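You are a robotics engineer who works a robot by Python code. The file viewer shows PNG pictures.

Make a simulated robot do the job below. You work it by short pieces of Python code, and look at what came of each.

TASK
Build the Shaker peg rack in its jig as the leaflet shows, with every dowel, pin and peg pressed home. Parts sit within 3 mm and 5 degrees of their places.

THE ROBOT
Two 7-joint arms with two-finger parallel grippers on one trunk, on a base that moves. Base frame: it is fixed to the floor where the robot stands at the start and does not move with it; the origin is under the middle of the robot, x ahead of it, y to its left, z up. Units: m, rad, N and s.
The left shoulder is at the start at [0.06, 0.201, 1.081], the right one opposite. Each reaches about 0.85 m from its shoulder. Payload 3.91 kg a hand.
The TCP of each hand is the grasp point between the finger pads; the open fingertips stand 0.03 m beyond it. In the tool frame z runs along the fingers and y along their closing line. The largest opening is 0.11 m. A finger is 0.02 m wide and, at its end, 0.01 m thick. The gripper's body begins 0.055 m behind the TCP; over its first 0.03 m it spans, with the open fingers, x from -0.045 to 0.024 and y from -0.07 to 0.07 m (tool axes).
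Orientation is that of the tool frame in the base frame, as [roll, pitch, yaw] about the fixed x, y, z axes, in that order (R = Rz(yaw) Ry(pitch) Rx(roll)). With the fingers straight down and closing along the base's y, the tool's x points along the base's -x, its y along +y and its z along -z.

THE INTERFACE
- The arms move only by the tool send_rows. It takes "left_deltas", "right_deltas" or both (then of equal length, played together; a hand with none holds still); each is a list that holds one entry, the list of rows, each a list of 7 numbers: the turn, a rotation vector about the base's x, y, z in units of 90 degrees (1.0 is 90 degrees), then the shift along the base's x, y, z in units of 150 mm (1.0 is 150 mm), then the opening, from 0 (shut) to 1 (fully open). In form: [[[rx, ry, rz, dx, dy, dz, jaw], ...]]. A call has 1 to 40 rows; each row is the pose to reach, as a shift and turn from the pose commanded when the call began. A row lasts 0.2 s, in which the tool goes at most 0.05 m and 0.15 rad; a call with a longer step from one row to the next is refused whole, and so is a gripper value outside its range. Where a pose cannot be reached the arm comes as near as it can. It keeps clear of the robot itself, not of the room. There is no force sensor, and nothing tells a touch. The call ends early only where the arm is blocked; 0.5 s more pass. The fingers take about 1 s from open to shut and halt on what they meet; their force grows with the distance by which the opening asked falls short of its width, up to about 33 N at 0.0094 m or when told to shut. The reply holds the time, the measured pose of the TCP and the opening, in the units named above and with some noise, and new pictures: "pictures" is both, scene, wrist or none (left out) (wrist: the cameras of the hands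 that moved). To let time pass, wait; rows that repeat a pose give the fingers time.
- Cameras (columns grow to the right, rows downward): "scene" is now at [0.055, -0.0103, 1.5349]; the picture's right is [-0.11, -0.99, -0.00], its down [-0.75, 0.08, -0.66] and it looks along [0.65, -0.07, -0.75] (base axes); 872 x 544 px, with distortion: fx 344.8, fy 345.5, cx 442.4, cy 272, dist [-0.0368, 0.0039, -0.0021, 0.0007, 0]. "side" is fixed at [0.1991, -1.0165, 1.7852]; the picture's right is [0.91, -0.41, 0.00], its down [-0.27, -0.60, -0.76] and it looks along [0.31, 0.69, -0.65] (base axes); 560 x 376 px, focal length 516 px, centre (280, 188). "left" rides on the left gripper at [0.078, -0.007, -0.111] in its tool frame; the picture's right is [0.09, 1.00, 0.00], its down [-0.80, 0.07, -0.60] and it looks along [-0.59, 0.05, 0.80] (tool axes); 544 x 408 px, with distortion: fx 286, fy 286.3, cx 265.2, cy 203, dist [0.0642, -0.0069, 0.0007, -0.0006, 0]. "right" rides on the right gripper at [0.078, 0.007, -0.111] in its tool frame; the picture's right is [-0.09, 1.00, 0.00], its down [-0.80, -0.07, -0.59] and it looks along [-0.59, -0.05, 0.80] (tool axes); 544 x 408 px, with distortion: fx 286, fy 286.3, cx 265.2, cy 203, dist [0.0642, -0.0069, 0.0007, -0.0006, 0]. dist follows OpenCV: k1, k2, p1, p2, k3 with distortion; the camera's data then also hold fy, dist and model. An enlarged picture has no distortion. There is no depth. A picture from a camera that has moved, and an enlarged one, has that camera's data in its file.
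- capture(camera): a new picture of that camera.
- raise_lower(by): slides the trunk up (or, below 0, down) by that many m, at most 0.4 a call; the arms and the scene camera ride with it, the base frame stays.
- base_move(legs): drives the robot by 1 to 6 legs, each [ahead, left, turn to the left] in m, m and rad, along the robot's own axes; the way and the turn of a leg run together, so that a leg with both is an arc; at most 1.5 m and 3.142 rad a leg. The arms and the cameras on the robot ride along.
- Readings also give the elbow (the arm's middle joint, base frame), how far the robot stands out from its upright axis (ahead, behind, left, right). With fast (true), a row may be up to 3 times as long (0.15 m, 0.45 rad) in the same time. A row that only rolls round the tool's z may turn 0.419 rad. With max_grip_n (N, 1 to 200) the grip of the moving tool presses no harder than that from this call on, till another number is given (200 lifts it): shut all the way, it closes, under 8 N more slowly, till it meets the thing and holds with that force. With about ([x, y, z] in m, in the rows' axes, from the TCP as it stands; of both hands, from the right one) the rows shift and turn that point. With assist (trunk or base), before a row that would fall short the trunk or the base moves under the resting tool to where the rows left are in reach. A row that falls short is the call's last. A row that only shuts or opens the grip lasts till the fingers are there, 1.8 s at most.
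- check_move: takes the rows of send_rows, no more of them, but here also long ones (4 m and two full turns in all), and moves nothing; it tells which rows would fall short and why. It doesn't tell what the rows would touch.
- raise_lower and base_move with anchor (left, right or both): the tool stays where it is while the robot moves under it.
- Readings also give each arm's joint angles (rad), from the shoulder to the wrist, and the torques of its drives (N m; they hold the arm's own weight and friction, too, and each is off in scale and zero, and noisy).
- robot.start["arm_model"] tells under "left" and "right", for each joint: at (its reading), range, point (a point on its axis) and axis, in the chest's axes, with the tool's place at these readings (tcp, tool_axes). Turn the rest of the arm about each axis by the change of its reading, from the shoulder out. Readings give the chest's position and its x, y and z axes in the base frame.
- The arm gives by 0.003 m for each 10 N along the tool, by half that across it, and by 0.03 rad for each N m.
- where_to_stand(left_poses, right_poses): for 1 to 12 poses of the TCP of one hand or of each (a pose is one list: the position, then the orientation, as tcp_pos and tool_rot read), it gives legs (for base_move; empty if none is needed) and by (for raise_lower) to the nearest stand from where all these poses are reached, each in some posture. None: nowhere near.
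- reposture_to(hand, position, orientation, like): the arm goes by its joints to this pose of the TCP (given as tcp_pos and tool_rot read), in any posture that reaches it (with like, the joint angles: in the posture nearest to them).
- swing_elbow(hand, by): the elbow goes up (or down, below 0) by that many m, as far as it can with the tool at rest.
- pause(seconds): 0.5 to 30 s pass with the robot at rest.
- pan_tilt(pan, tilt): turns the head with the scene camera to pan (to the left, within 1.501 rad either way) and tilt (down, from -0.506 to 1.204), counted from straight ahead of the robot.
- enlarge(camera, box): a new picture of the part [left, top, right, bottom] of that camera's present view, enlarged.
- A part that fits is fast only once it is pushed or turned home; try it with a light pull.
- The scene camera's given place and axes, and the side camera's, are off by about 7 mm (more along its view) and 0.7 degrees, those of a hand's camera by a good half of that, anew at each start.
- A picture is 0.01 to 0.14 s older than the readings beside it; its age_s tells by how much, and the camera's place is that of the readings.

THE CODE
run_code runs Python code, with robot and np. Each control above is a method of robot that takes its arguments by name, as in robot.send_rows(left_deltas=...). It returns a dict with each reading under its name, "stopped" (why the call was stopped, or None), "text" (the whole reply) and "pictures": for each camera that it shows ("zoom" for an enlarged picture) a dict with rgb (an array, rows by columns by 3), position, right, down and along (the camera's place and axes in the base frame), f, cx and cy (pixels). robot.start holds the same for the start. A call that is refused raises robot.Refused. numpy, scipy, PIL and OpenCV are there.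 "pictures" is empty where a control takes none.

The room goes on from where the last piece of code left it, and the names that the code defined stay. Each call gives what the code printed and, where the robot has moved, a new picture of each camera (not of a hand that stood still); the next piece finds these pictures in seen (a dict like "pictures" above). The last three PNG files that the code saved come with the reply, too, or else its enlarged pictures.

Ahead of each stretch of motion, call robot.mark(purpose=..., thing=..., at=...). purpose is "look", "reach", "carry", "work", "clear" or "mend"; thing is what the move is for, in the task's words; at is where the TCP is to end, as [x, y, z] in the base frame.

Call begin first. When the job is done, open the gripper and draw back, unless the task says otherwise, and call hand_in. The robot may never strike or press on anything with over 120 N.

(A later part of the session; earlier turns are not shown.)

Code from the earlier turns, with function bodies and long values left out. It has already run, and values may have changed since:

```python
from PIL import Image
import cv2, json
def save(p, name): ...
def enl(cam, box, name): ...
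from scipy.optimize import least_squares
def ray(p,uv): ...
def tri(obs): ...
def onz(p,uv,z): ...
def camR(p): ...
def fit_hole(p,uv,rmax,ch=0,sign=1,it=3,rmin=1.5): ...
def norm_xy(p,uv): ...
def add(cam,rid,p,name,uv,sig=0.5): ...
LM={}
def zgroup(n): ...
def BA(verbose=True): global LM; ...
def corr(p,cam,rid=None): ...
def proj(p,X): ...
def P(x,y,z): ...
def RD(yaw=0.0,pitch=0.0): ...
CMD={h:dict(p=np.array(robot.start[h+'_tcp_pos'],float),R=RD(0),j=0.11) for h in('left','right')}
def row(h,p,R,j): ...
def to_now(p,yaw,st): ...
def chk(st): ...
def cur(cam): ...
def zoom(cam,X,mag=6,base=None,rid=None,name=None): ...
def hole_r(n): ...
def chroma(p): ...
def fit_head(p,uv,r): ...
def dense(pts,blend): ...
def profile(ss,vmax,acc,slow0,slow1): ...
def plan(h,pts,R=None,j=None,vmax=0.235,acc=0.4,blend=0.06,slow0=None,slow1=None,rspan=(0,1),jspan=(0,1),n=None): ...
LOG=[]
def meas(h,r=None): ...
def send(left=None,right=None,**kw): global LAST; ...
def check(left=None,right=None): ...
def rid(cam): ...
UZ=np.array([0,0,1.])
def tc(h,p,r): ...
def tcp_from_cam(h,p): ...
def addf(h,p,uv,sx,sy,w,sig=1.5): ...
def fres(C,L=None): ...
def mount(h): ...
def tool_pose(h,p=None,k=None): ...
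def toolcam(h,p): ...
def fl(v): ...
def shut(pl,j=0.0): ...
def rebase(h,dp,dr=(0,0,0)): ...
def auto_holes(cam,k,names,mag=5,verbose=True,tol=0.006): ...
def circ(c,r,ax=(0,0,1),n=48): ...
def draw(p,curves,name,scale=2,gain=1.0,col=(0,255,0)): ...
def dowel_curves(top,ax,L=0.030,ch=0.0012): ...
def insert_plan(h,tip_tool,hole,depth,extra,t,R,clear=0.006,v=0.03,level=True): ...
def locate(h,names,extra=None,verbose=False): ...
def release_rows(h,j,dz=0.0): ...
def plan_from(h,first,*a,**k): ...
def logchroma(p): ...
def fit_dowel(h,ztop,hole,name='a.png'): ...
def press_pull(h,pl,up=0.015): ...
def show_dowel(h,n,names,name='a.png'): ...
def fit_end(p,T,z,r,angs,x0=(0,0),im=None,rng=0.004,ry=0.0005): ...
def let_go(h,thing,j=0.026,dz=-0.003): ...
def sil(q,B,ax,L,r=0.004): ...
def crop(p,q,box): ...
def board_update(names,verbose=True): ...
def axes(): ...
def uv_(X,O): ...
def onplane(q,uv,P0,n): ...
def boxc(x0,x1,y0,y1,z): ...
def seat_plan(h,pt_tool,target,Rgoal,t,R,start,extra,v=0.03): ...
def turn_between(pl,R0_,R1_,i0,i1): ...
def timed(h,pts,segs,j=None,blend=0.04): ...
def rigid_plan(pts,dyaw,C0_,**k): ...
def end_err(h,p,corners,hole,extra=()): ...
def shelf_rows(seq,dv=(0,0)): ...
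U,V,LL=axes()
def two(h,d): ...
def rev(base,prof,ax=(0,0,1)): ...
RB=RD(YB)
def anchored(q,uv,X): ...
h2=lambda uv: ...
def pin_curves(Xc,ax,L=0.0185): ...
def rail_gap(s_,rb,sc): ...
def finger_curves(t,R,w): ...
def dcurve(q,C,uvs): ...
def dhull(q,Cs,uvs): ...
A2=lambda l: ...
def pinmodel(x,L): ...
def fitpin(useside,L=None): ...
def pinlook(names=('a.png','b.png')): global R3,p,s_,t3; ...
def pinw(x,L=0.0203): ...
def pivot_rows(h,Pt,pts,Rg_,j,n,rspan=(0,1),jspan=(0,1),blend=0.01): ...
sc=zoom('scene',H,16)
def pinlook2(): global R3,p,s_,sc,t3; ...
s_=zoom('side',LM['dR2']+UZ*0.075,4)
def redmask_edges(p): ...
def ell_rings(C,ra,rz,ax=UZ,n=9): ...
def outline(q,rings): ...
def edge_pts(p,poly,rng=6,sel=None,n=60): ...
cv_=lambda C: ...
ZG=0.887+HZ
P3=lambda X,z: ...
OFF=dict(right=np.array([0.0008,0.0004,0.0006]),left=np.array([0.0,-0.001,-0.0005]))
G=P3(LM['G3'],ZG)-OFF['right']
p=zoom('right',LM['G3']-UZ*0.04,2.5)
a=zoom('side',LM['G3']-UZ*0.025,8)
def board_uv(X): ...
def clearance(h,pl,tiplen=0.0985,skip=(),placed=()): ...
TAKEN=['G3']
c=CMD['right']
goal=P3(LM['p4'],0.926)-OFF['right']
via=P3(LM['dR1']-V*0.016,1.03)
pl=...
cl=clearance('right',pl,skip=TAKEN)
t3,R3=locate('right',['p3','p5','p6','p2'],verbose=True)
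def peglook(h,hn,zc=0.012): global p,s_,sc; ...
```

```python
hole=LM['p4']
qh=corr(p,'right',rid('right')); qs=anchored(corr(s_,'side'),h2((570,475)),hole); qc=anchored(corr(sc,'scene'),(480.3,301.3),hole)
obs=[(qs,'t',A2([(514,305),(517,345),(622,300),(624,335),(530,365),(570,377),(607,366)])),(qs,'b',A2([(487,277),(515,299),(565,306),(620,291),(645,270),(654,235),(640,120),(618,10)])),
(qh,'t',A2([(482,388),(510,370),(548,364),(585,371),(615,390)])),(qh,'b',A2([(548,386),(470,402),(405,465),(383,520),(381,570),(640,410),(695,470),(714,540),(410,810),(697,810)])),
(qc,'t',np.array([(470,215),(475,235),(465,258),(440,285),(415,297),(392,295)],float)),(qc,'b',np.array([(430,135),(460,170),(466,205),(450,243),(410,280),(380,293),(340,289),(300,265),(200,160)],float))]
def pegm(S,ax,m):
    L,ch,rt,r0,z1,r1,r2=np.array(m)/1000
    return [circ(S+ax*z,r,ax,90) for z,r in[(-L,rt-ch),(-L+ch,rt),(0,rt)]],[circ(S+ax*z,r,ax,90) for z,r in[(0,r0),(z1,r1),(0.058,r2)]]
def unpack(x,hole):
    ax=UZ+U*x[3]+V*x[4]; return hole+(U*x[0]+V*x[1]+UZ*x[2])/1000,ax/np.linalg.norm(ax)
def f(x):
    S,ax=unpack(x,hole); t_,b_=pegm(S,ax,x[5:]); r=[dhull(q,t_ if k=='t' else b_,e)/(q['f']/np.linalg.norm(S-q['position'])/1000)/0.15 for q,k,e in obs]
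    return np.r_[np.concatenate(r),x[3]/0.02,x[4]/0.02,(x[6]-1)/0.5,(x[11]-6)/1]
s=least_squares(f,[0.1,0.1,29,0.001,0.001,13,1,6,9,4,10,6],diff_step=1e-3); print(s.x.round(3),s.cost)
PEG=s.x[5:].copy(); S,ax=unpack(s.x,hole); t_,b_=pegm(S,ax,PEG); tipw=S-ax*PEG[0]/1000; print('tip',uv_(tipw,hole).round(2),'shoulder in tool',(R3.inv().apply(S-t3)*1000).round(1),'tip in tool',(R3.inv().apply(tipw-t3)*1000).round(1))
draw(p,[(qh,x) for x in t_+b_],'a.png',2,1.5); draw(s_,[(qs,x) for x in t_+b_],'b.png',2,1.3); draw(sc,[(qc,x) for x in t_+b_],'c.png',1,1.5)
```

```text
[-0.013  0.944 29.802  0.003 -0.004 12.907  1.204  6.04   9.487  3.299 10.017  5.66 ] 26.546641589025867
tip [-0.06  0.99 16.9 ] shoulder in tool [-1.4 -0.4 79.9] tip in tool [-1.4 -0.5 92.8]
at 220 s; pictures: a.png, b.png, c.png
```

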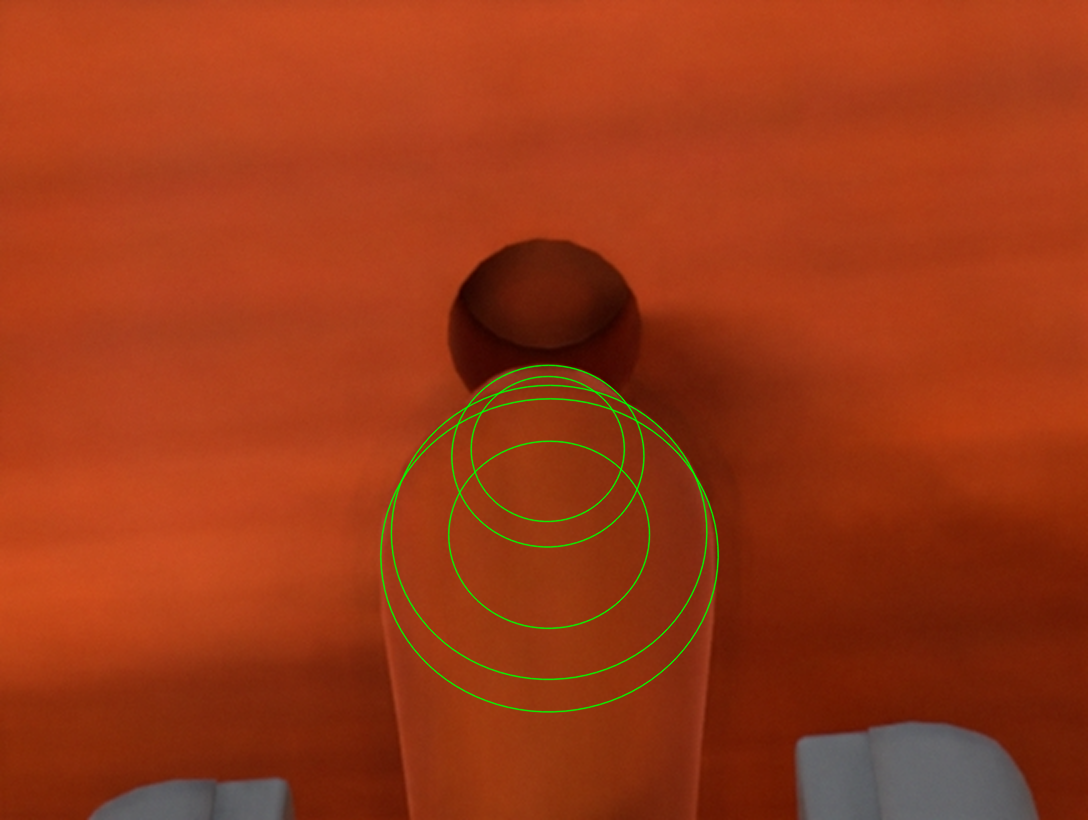

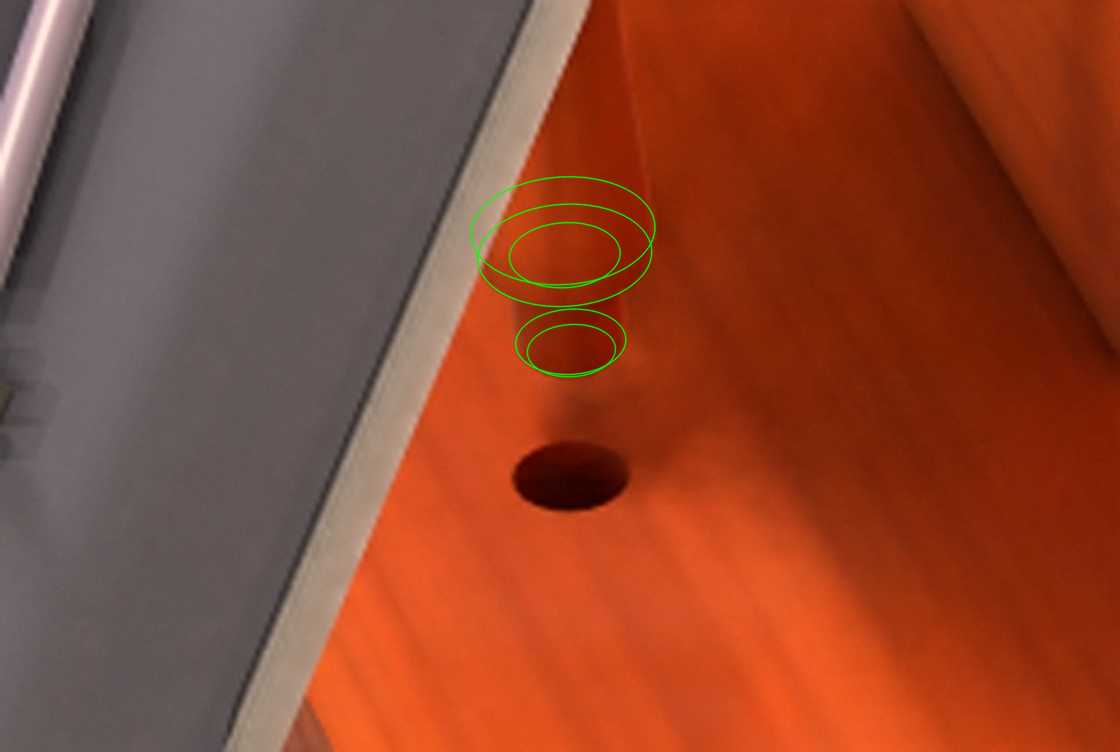

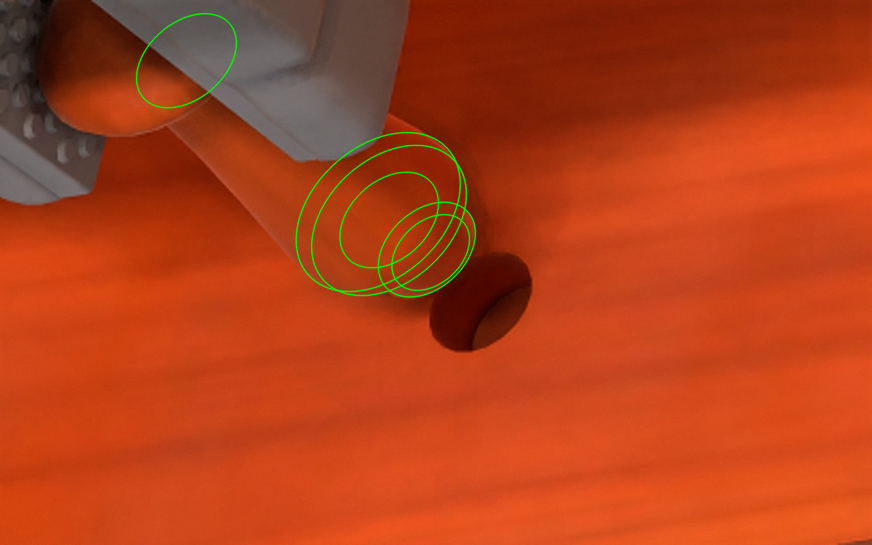

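```python
c=CMD['right']; d=hole-tipw; d[2]=0; HOME=c['p']+d-UZ*(S[2]-hole[2]); print('home cmd',HOME)
goal=HOME+UZ*0.0078
robot.mark(purpose="carry",thing="peg",at=fl(goal))
send(right=plan('right',[c['p']+d-UZ*0.009,goal],vmax=0.06,acc=0.2,blend=0.004,slow1=(0.008,0.025)))
peglook('right','p4',0.008)
print([ (r['t'],np.round(r['right_joint torques'],2).tolist()) for r in LOG[-2:]])
```

```text
home cmd [0.6056 0.2031 0.8956]
right t 220.9 at [0.6058 0.2048 0.906 ] meas-cmd mm [0.2 1.7 2.6] rot mrad [ 0. -6.  1.] w 0.0226
[(219.6, [-2.99, -20.48, 2.55, -5.39, 0.05, 0.0, 0.08]), (220.9, [-3.56, -18.15, 1.66, -4.82, 0.07, 0.02, 0.08])]
at 221 s; pictures: scene, right, side, a.png, b.png, c.png
```

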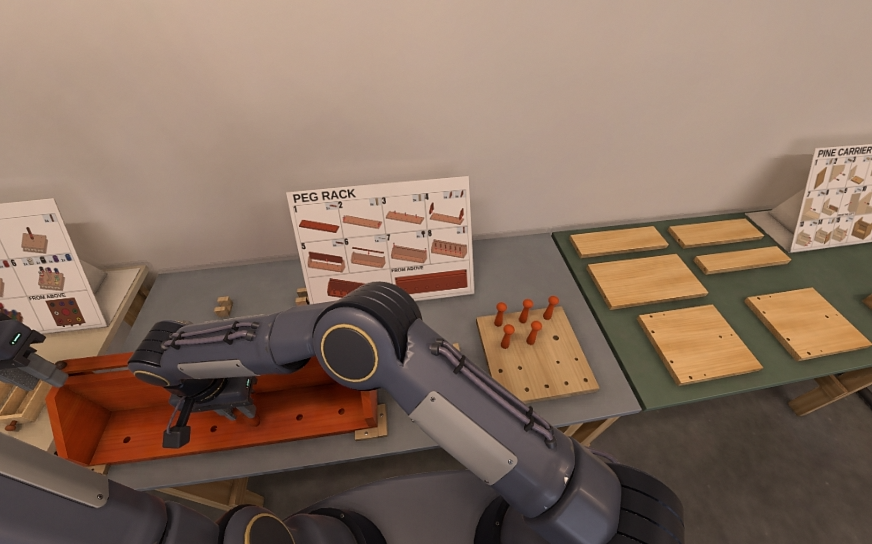

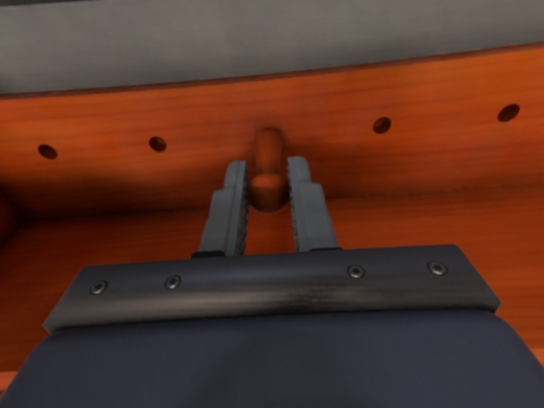

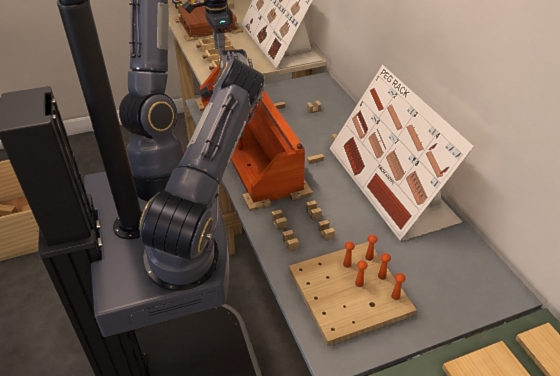

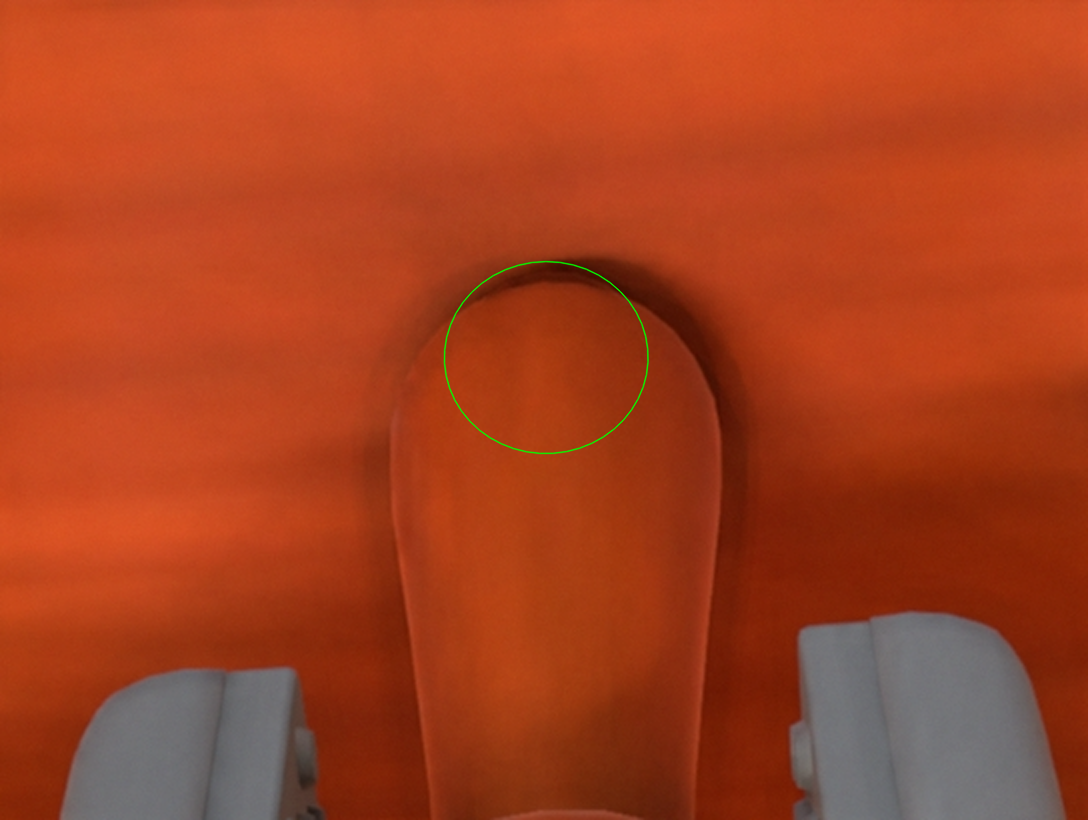

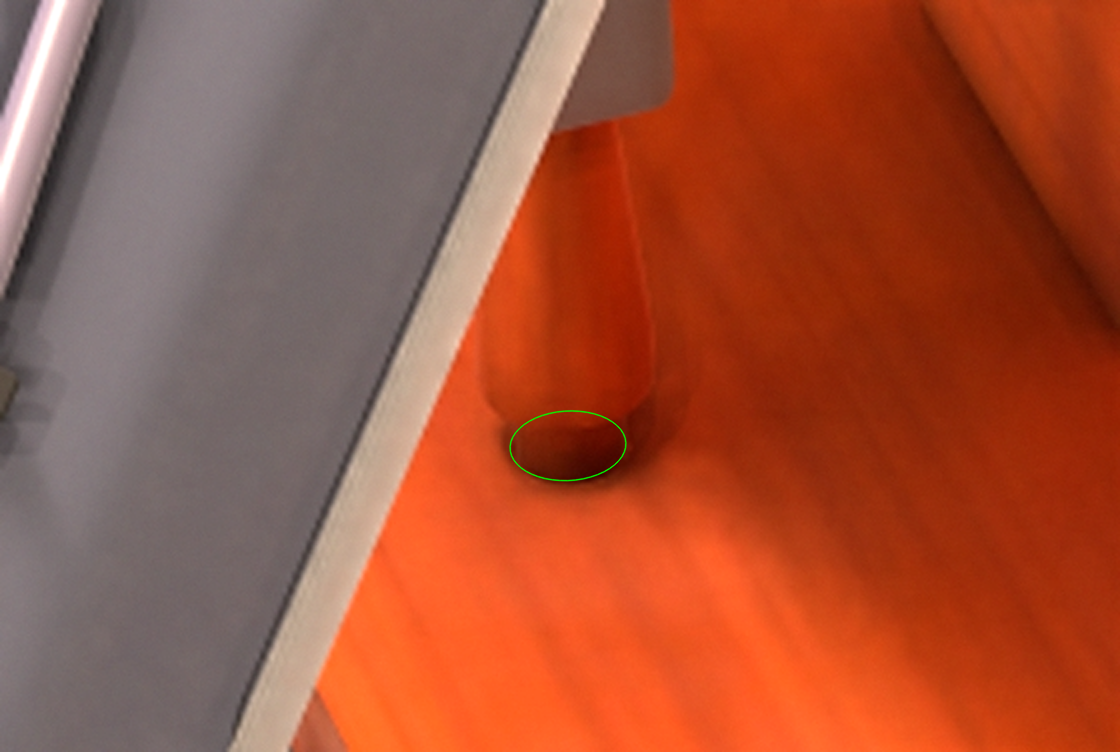

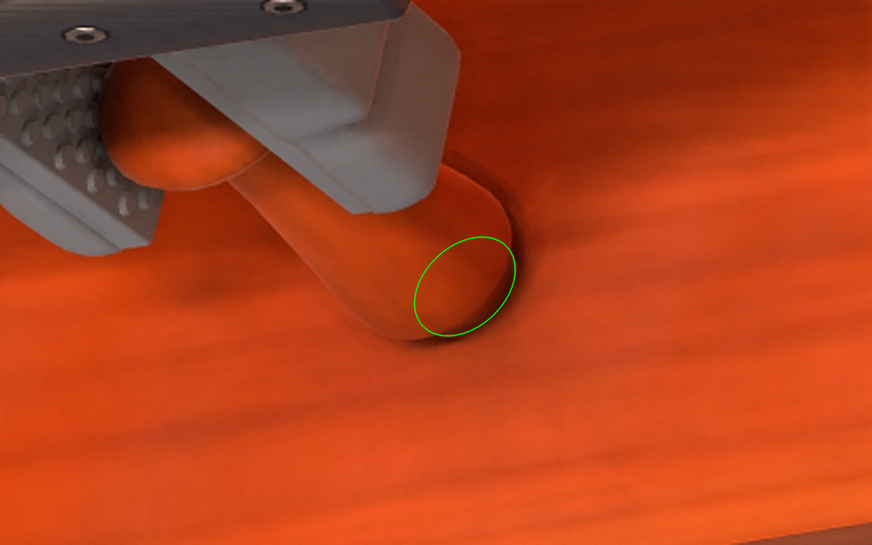

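```python
goal=HOME-UZ*0.012
robot.mark(purpose="work",thing="peg",at=fl(HOME))
pl=plan('right',[goal],vmax=0.03,acc=0.12); send(right=pl+[pl[-1]])
peglook('right','p4',0.008); t3,R3=tool_pose('right'); print(t3)
print([ (r['t'],np.round(r['right_joint torques'],2).tolist()) for r in LOG[-2:]])
t_,b_=pegm(hole,UZ,PEG)
draw(s_,[(corr(s_,'side'),x) for x in b_],'b.png',2,1.4); draw(sc,[(corr(sc,'scene'),x) for x in b_],'c.png',1,1.5)
```

```text
right t 222.2 at [0.6072 0.2053 0.8949] meas-cmd mm [ 1.6  2.2 11.3] rot mrad [ 7. -8. -2.] w 0.0226
[0.6053 0.2034 0.8963]
[(220.9, [-3.56, -18.15, 1.66, -4.82, 0.07, 0.02, 0.08]), (222.2, [-1.27, -6.86, -0.32, 0.61, 0.19, -0.11, 0.14])]
at 222 s; pictures: scene, right, side, a.png, b.png, c.png
```

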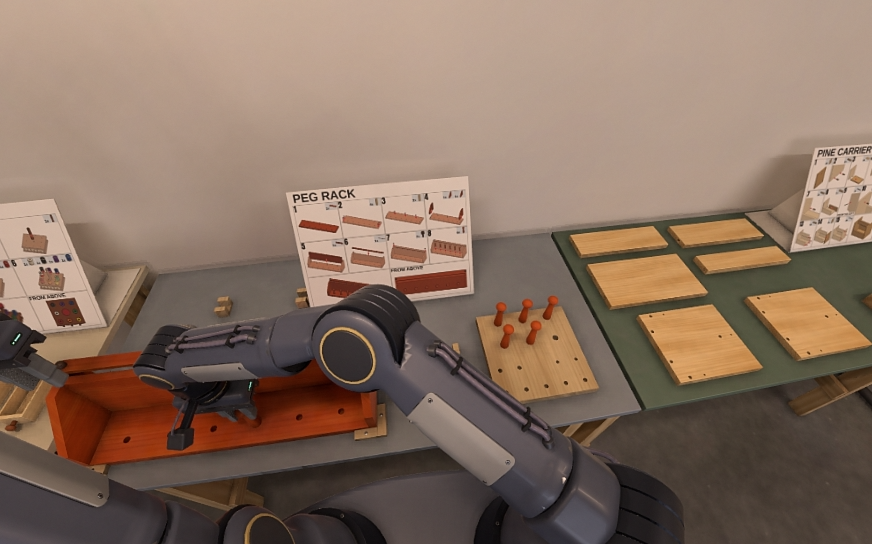

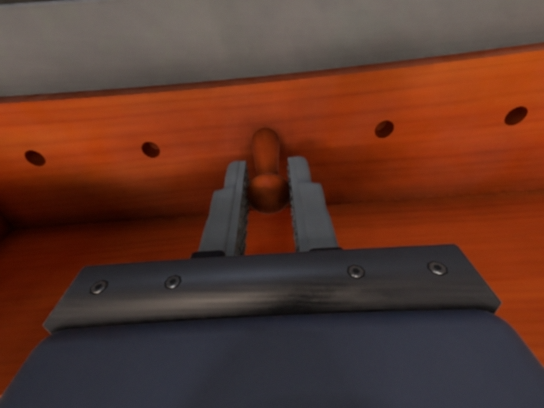

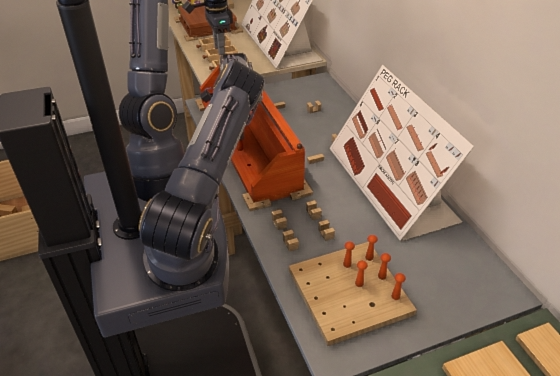

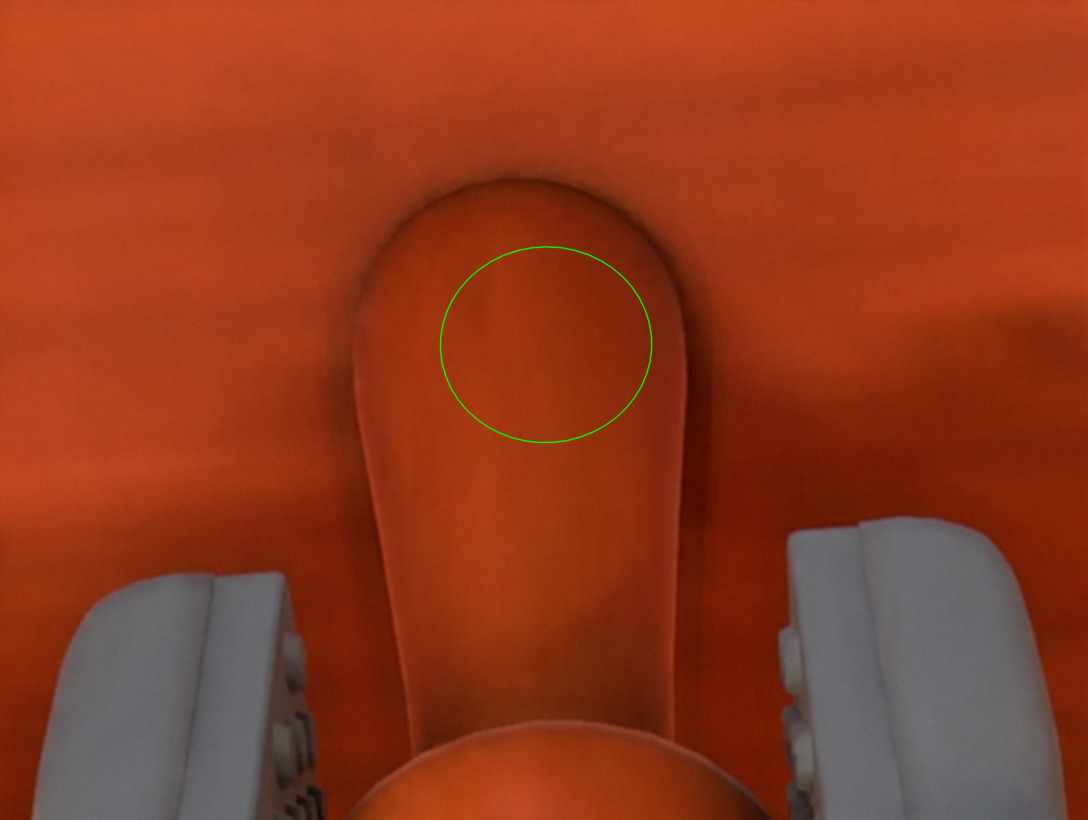

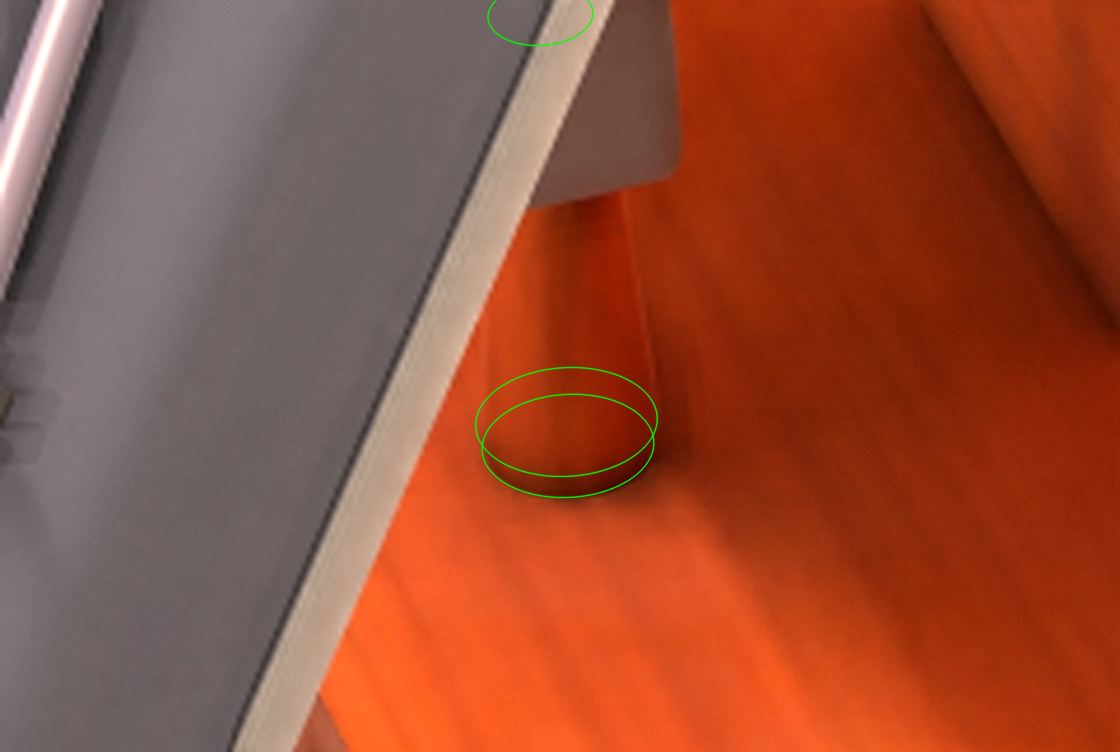

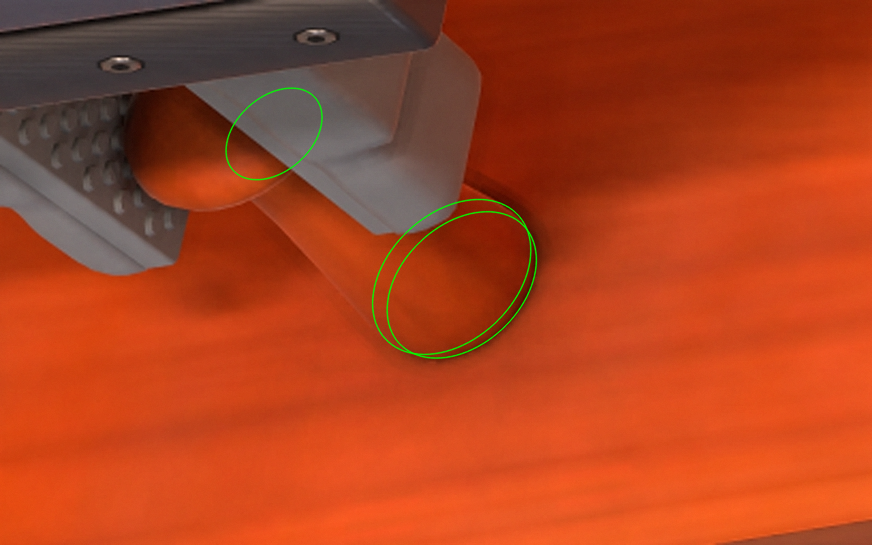

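```python
goal=HOME+UZ*0.0035
robot.mark(purpose="work",thing="peg",at=fl(goal))
send(right=plan('right',[goal],vmax=0.05,acc=0.25))
peglook('right','p4',0.008); t3,R3=tool_pose('right'); print(t3)
print([ (r['t'],np.round(r['right_joint torques'],2).tolist()) for r in LOG[-2:]])
draw(s_,[(corr(s_,'side'),x) for x in b_],'b.png',2,1.4); draw(sc,[(corr(sc,'scene'),x) for x in b_],'c.png',1,1.5)
_=auto_holes('scene',rid('scene')+'x',['p1','p3','p5','p6'])
```

```text
right t 223.1 at [0.6061 0.2041 0.8962] meas-cmd mm [ 0.5  1.  -2.9] rot mrad [ 4. -2.  3.] w 0.0226
[0.6042 0.2045 0.896 ]
[(222.2, [-1.27, -6.86, -0.32, 0.61, 0.19, -0.11, 0.14]), (223.1, [-3.57, -23.61, 2.27, -5.41, -0.06, 0.86, 0.12])]
scene p1 off mm [0. 0.] dia 12.84 0.11 1.0 True
scene p3 off mm [-0.  0.] dia 12.86 0.08 1.0 True
scene p5 off mm [0. 0.] dia 12.90 0.06 1.0 True
scene p6 off mm [0.  0.1] dia 12.88 0.07 1.0 True
at 223 s; pictures: scene, side, a.png, b.png, c.png
```

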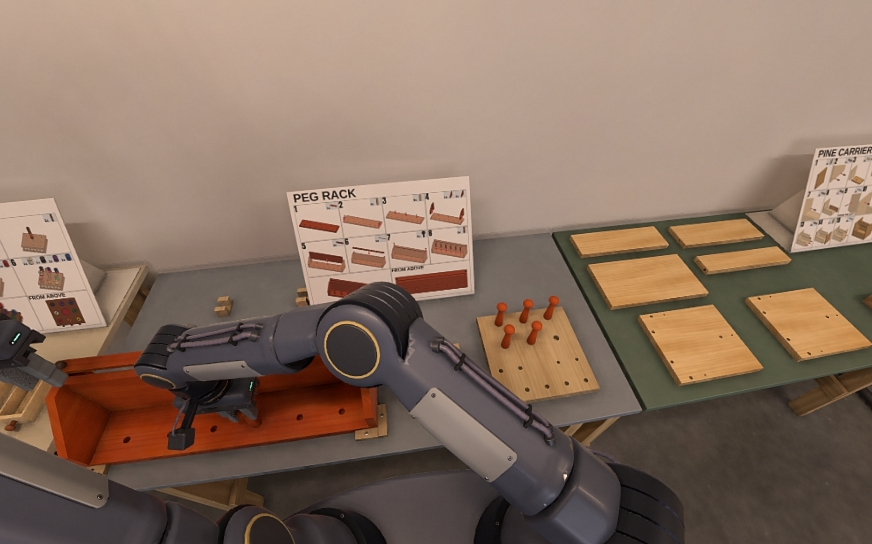

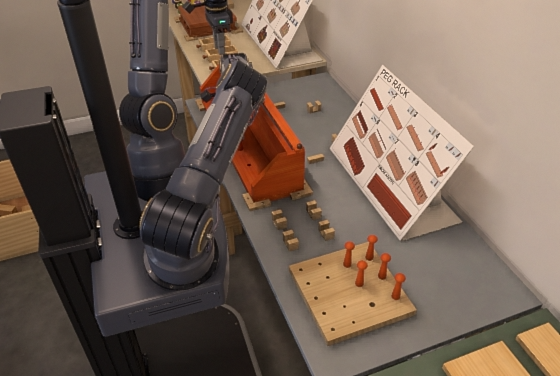

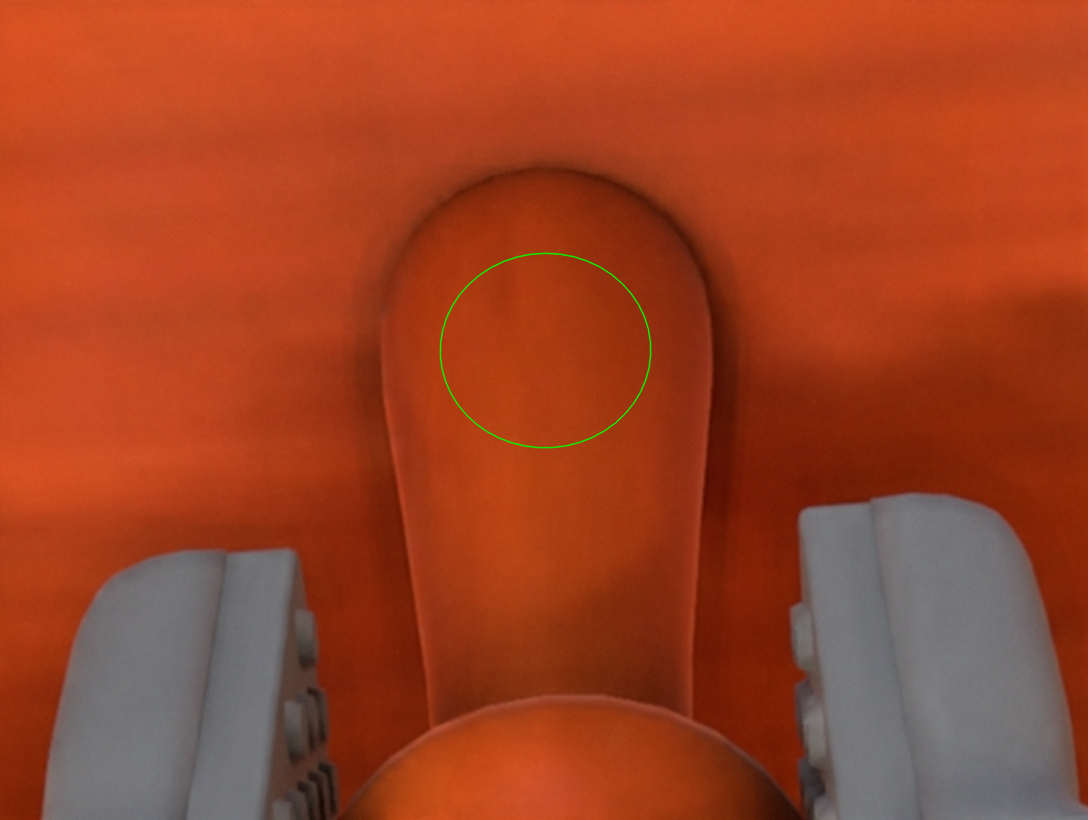

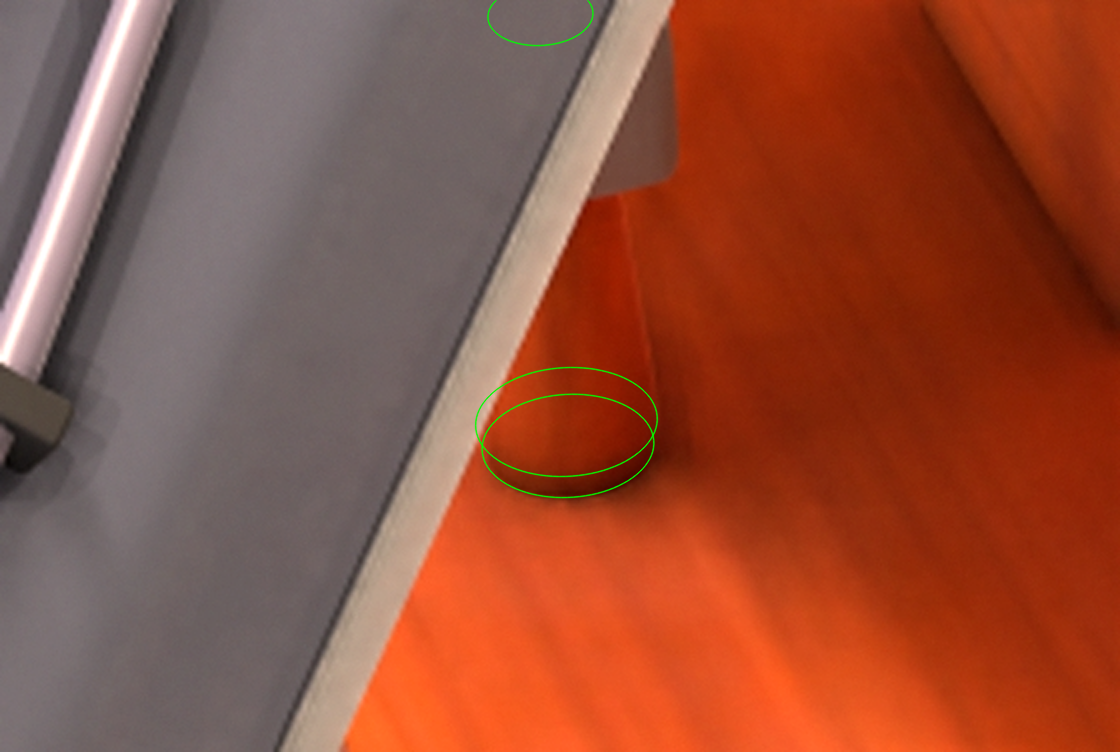

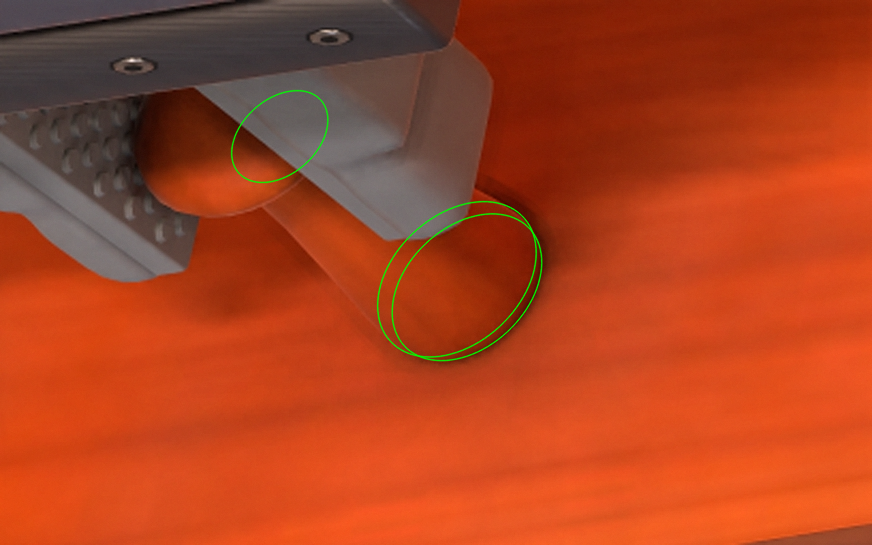

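```python
PLACED=['p4']
def release(h,thing="peg",j=0.042):
    c=CMD[h]; robot.mark(purpose="clear",thing=thing,at=fl(c['p'])); return send(**{h:[(c['p'],c['R'],j)]})
def finger_room(h,pl,skip=(),placed=()):
    P=np.array([CMD[h]['p']]+[x[0] for x in pl]); P=np.vstack([np.linspace(P[i],P[i+1],8) for i in range(len(P)-1)]); worst={}
    for X in P:
        u,v=board_uv(X); z=X[2]-0.03
        for nm,u0 in(('sideR',0),('sideL',0.544)):
            if abs(u-u0)<0.008+0.04 and v>-0.03: worst[nm]=min(worst.get(nm,9),z-np.interp(v+0.013,[-0.014,0.054],[0.868,0.948]))
        if -0.05<u<0.6 and v>0.0776-0.016: worst['shelf']=min(worst.get('shelf',9),z-0.97)
        for g in [k for k in ['G1','G2','G3','G4','G5','G6'] if k not in skip]+list(placed):
            du,dv=(X-LM[g])@U,(X-LM[g])@V
            if abs(dv)<0.026 and 0.006<abs(du)<0.055: worst[g]=min(worst.get(g,9),z-0.896)
    return {k:round(v*1000,1) for k,v in worst.items()}
def fetch_plan(h,g,zv=0.985,vv=0.008):
    c=CMD[h]; G=P3(LM[g],ZG)-OFF[h]
    pl=plan(h,[P3(c['p'],0.975),P3(LM['dR1']+V*vv,zv),P3(G,0.975),G],RB,0.042,blend=[0.04,0.1,0.04],slow0=(0.012,0.09),slow1=(0.015,0.06))
    print(len(pl),finger_room(h,pl,TAKEN,PLACED)); return pl,G
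def griplook(h,g):
    global p,a
    p=zoom(h,LM[g]-UZ*0.04,2.5); t3,R3=tool_pose(h); print('tcp-head',uv_(t3,LM[g]).round(1))
    draw(p,[(corr(p,h),x) for x in cv_(LM[g])[-3:]],'a.png',1,1.4)
OFF['right']=np.array([0.0005,0.001,0.0003])
pl,G=fetch_plan('right','G6'); print(check(right=pl))
```

```text
21 {'p4': np.float64(23.8), 'sideR': np.float64(21.4), 'G1': np.float64(51.2), 'G2': np.float64(51.2), 'G5': np.float64(31.3), 'G6': np.float64(27.1)}
every row is in reach
at 223 s; pictures: scene, side
```

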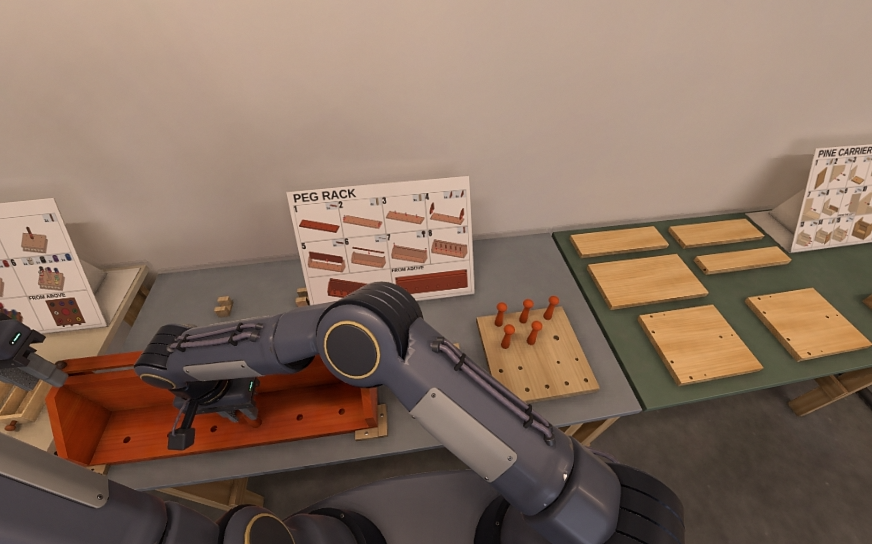

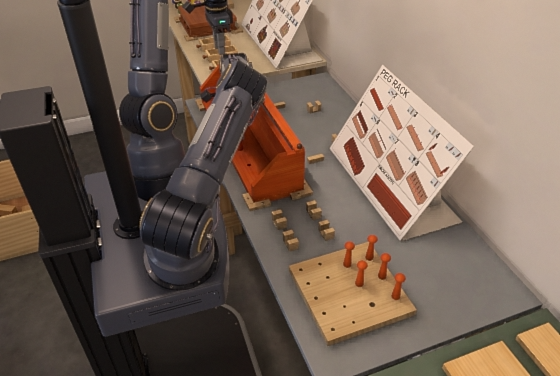

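```python
release('right')
pl,G=fetch_plan('right','G6')
robot.mark(purpose="reach",thing="peg",at=fl(G))
send(right=shut(pl)); TAKEN.append('G6'); griplook('right','G6')
board_update(['p1','p2','p3','p5','p6'])
def seated(names):
    ims=[]
    for hn in names:
        X=LM[hn]; row_=[]
        for cam,mag in(('scene',9),('side',7)):
            z=zoom(cam,X+UZ*0.038,mag); q=corr(z,cam)
            cs=pegm(X,UZ,PEG)[1][:1]+[outline_c(q,ell_rings(X+UZ*0.0675,0.012,0.0085,n=21))]
            im=np.clip(z['rgb']*1.3,0,255).astype(np.uint8).copy()
            for C in cs:
                uv=C if C.shape[1]==2 else proj(q,C)
                for u_,v_ in uv[::3]: cv2.circle(im,(int(round(u_*16)),int(round(v_*16))),10,(0,255,0),-1,cv2.LINE_AA,4)
            row_.append(cv2.resize(im,(int(im.shape[1]*440/im.shape[0]),440),interpolation=cv2.INTER_CUBIC))
        ims.append(np.hstack(row_))
    Image.fromarray(np.vstack(ims)).save('b.png')
outline_c=lambda q,r: outline(q,r)
seated(['p4'])
```

```text
right t 223.8 at [0.6058 0.2033 0.8993] meas-cmd mm [0.2 0.2 0.2] rot mrad [-4.  0.  1.] w 0.0424
21 {'p4': np.float64(23.8), 'sideR': np.float64(21.4), 'G1': np.float64(51.2), 'G2': np.float64(51.2), 'G5': np.float64(31.3), 'G6': np.float64(27.1)}
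right t 229.3 at [ 0.7311 -0.4635  0.899 ] meas-cmd mm [1.1 0.6 0.3] rot mrad [-3.  2.  1.] w 0.0225
tcp-head [-2.  -1.7 13.3]
board from ['p1', 'p2', 'p3', 'p5', 'p6'] shift mm [-0.96 -0.26] turn mrad 0.13
at 229 s; pictures: scene, right, side, a.png, b.png
```

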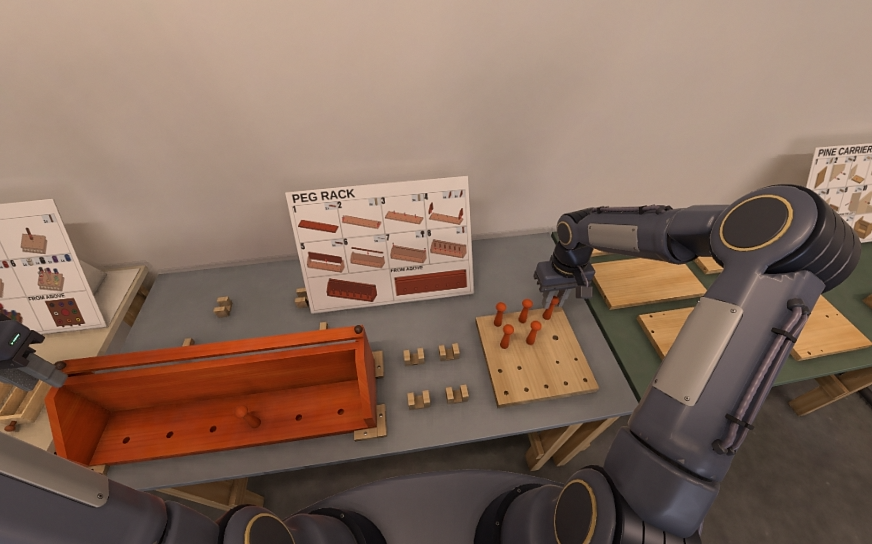

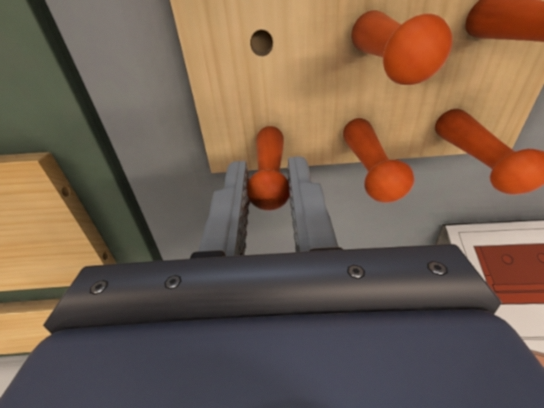

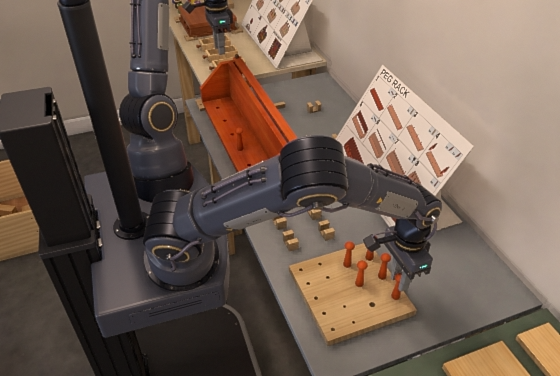

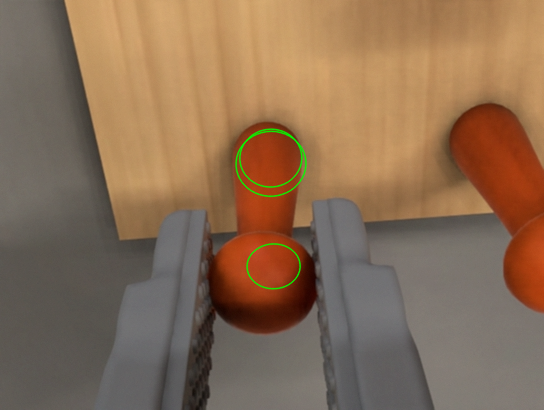

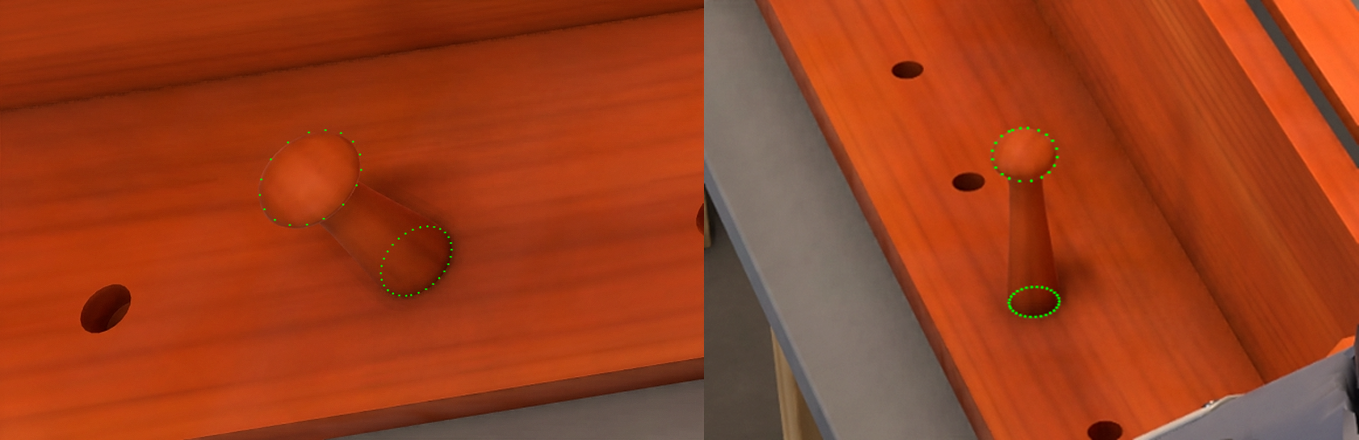

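```python
def peg_in_hand(h,zs_tool=None):
    p=zoom(h,meas(h)[0]-UZ*0.05,2.8); q=toolcam(h,p); t,R=tool_pose(h); tm,_=meas(h)
    z0=((t[2]+tm[2])/2-0.8195)*1000 if zs_tool is None else zs_tool
    def model(x):
        S=np.array(x[:3])/1000; ax=np.array([x[3],x[4],-1.]); ax/=np.linalg.norm(ax)
        return S,ax,pegm(S,ax,PEG)[1],ell_rings(S+ax*0.0675,0.012,0.0085,ax,n=21)
    x=np.array([0.01,0.01,z0,0.001,0.001])
    for rng in(14,5):
        S,ax,b_,h_=model(x); cy=proj(q,S+ax*0.0675); hb=outline(q,h_)
        eb=edge_pts(p,outline(q,b_),rng,n=80); eb=eb[eb[:,1]<hb[:,1].min()-8]
        eh=edge_pts(p,hb,rng,n=80); eh=eh[(np.abs(eh[:,0]-cy[0])<0.8*np.ptp(hb[:,0])/2)]
        def f(x):
            S,ax,b_,h_=model(x); return np.r_[dhull(q,b_,eb)/0.4,dhull(q,h_,eh)/0.6,(x[2]-z0)/0.15]
        s=least_squares(f,x,loss='soft_l1',diff_step=None,x_scale=[1,1,1,.01,.01]); x=s.x
    S,ax,b_,h_=model(x); tip=S-ax*PEG[0]/1000
    print('shoulder',(S*1000).round(1),'tip',(tip*1000).round(1),'lean deg',np.degrees(ax[:2]).round(1),'n',len(eb),len(eh),'res',np.median(np.abs(s.fun)).round(2))
    draw(p,[(q,c_) for c_ in b_[:2]+h_[::4]],'a.png',1,1.3)
    return tip,ax
TIPT,AXP=peg_in_hand('right')
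def carry_plan(h,hn,hover=0.007,zc=1.03,zend=1.005,extra_via=()):
    c=CMD[h]; goal=LM[hn]+UZ*hover-RB.apply(TIPT)-OFFB[h]
    pl=plan(h,[P3(c['p'],zc),P3(LM['dR1']-V*0.016,1.03),*extra_via,P3(goal,zend),goal],RB,blend=[0.05,0.1]+[0.08]*len(extra_via)+[0.05],slow0=(0.016,0.07),slow1=(0.008,0.05))
    cl=clearance(h,pl,tiplen=TIPT[2],skip=TAKEN,placed=PLACED); print(len(pl),cl); return pl,goal,cl
OFFB=dict(right=np.array([0.0003,0.001,0.0022]),left=np.array([0.0,-0.001,0.0]))
pl,goal,cl=carry_plan('right','p5'); print(check(right=pl))
```

```text
shoulder [-0.5  1.4 81.2] tip [-0.5  1.7 94.1] lean deg [ 0.4 -1.4] n 22 26 res 0.53
21 {'G5': np.float64(38.5), 'G1': np.float64(39.9), 'sideR': np.float64(35.1)}
every row is in reach
at 229 s; pictures: scene, side, a.png
```

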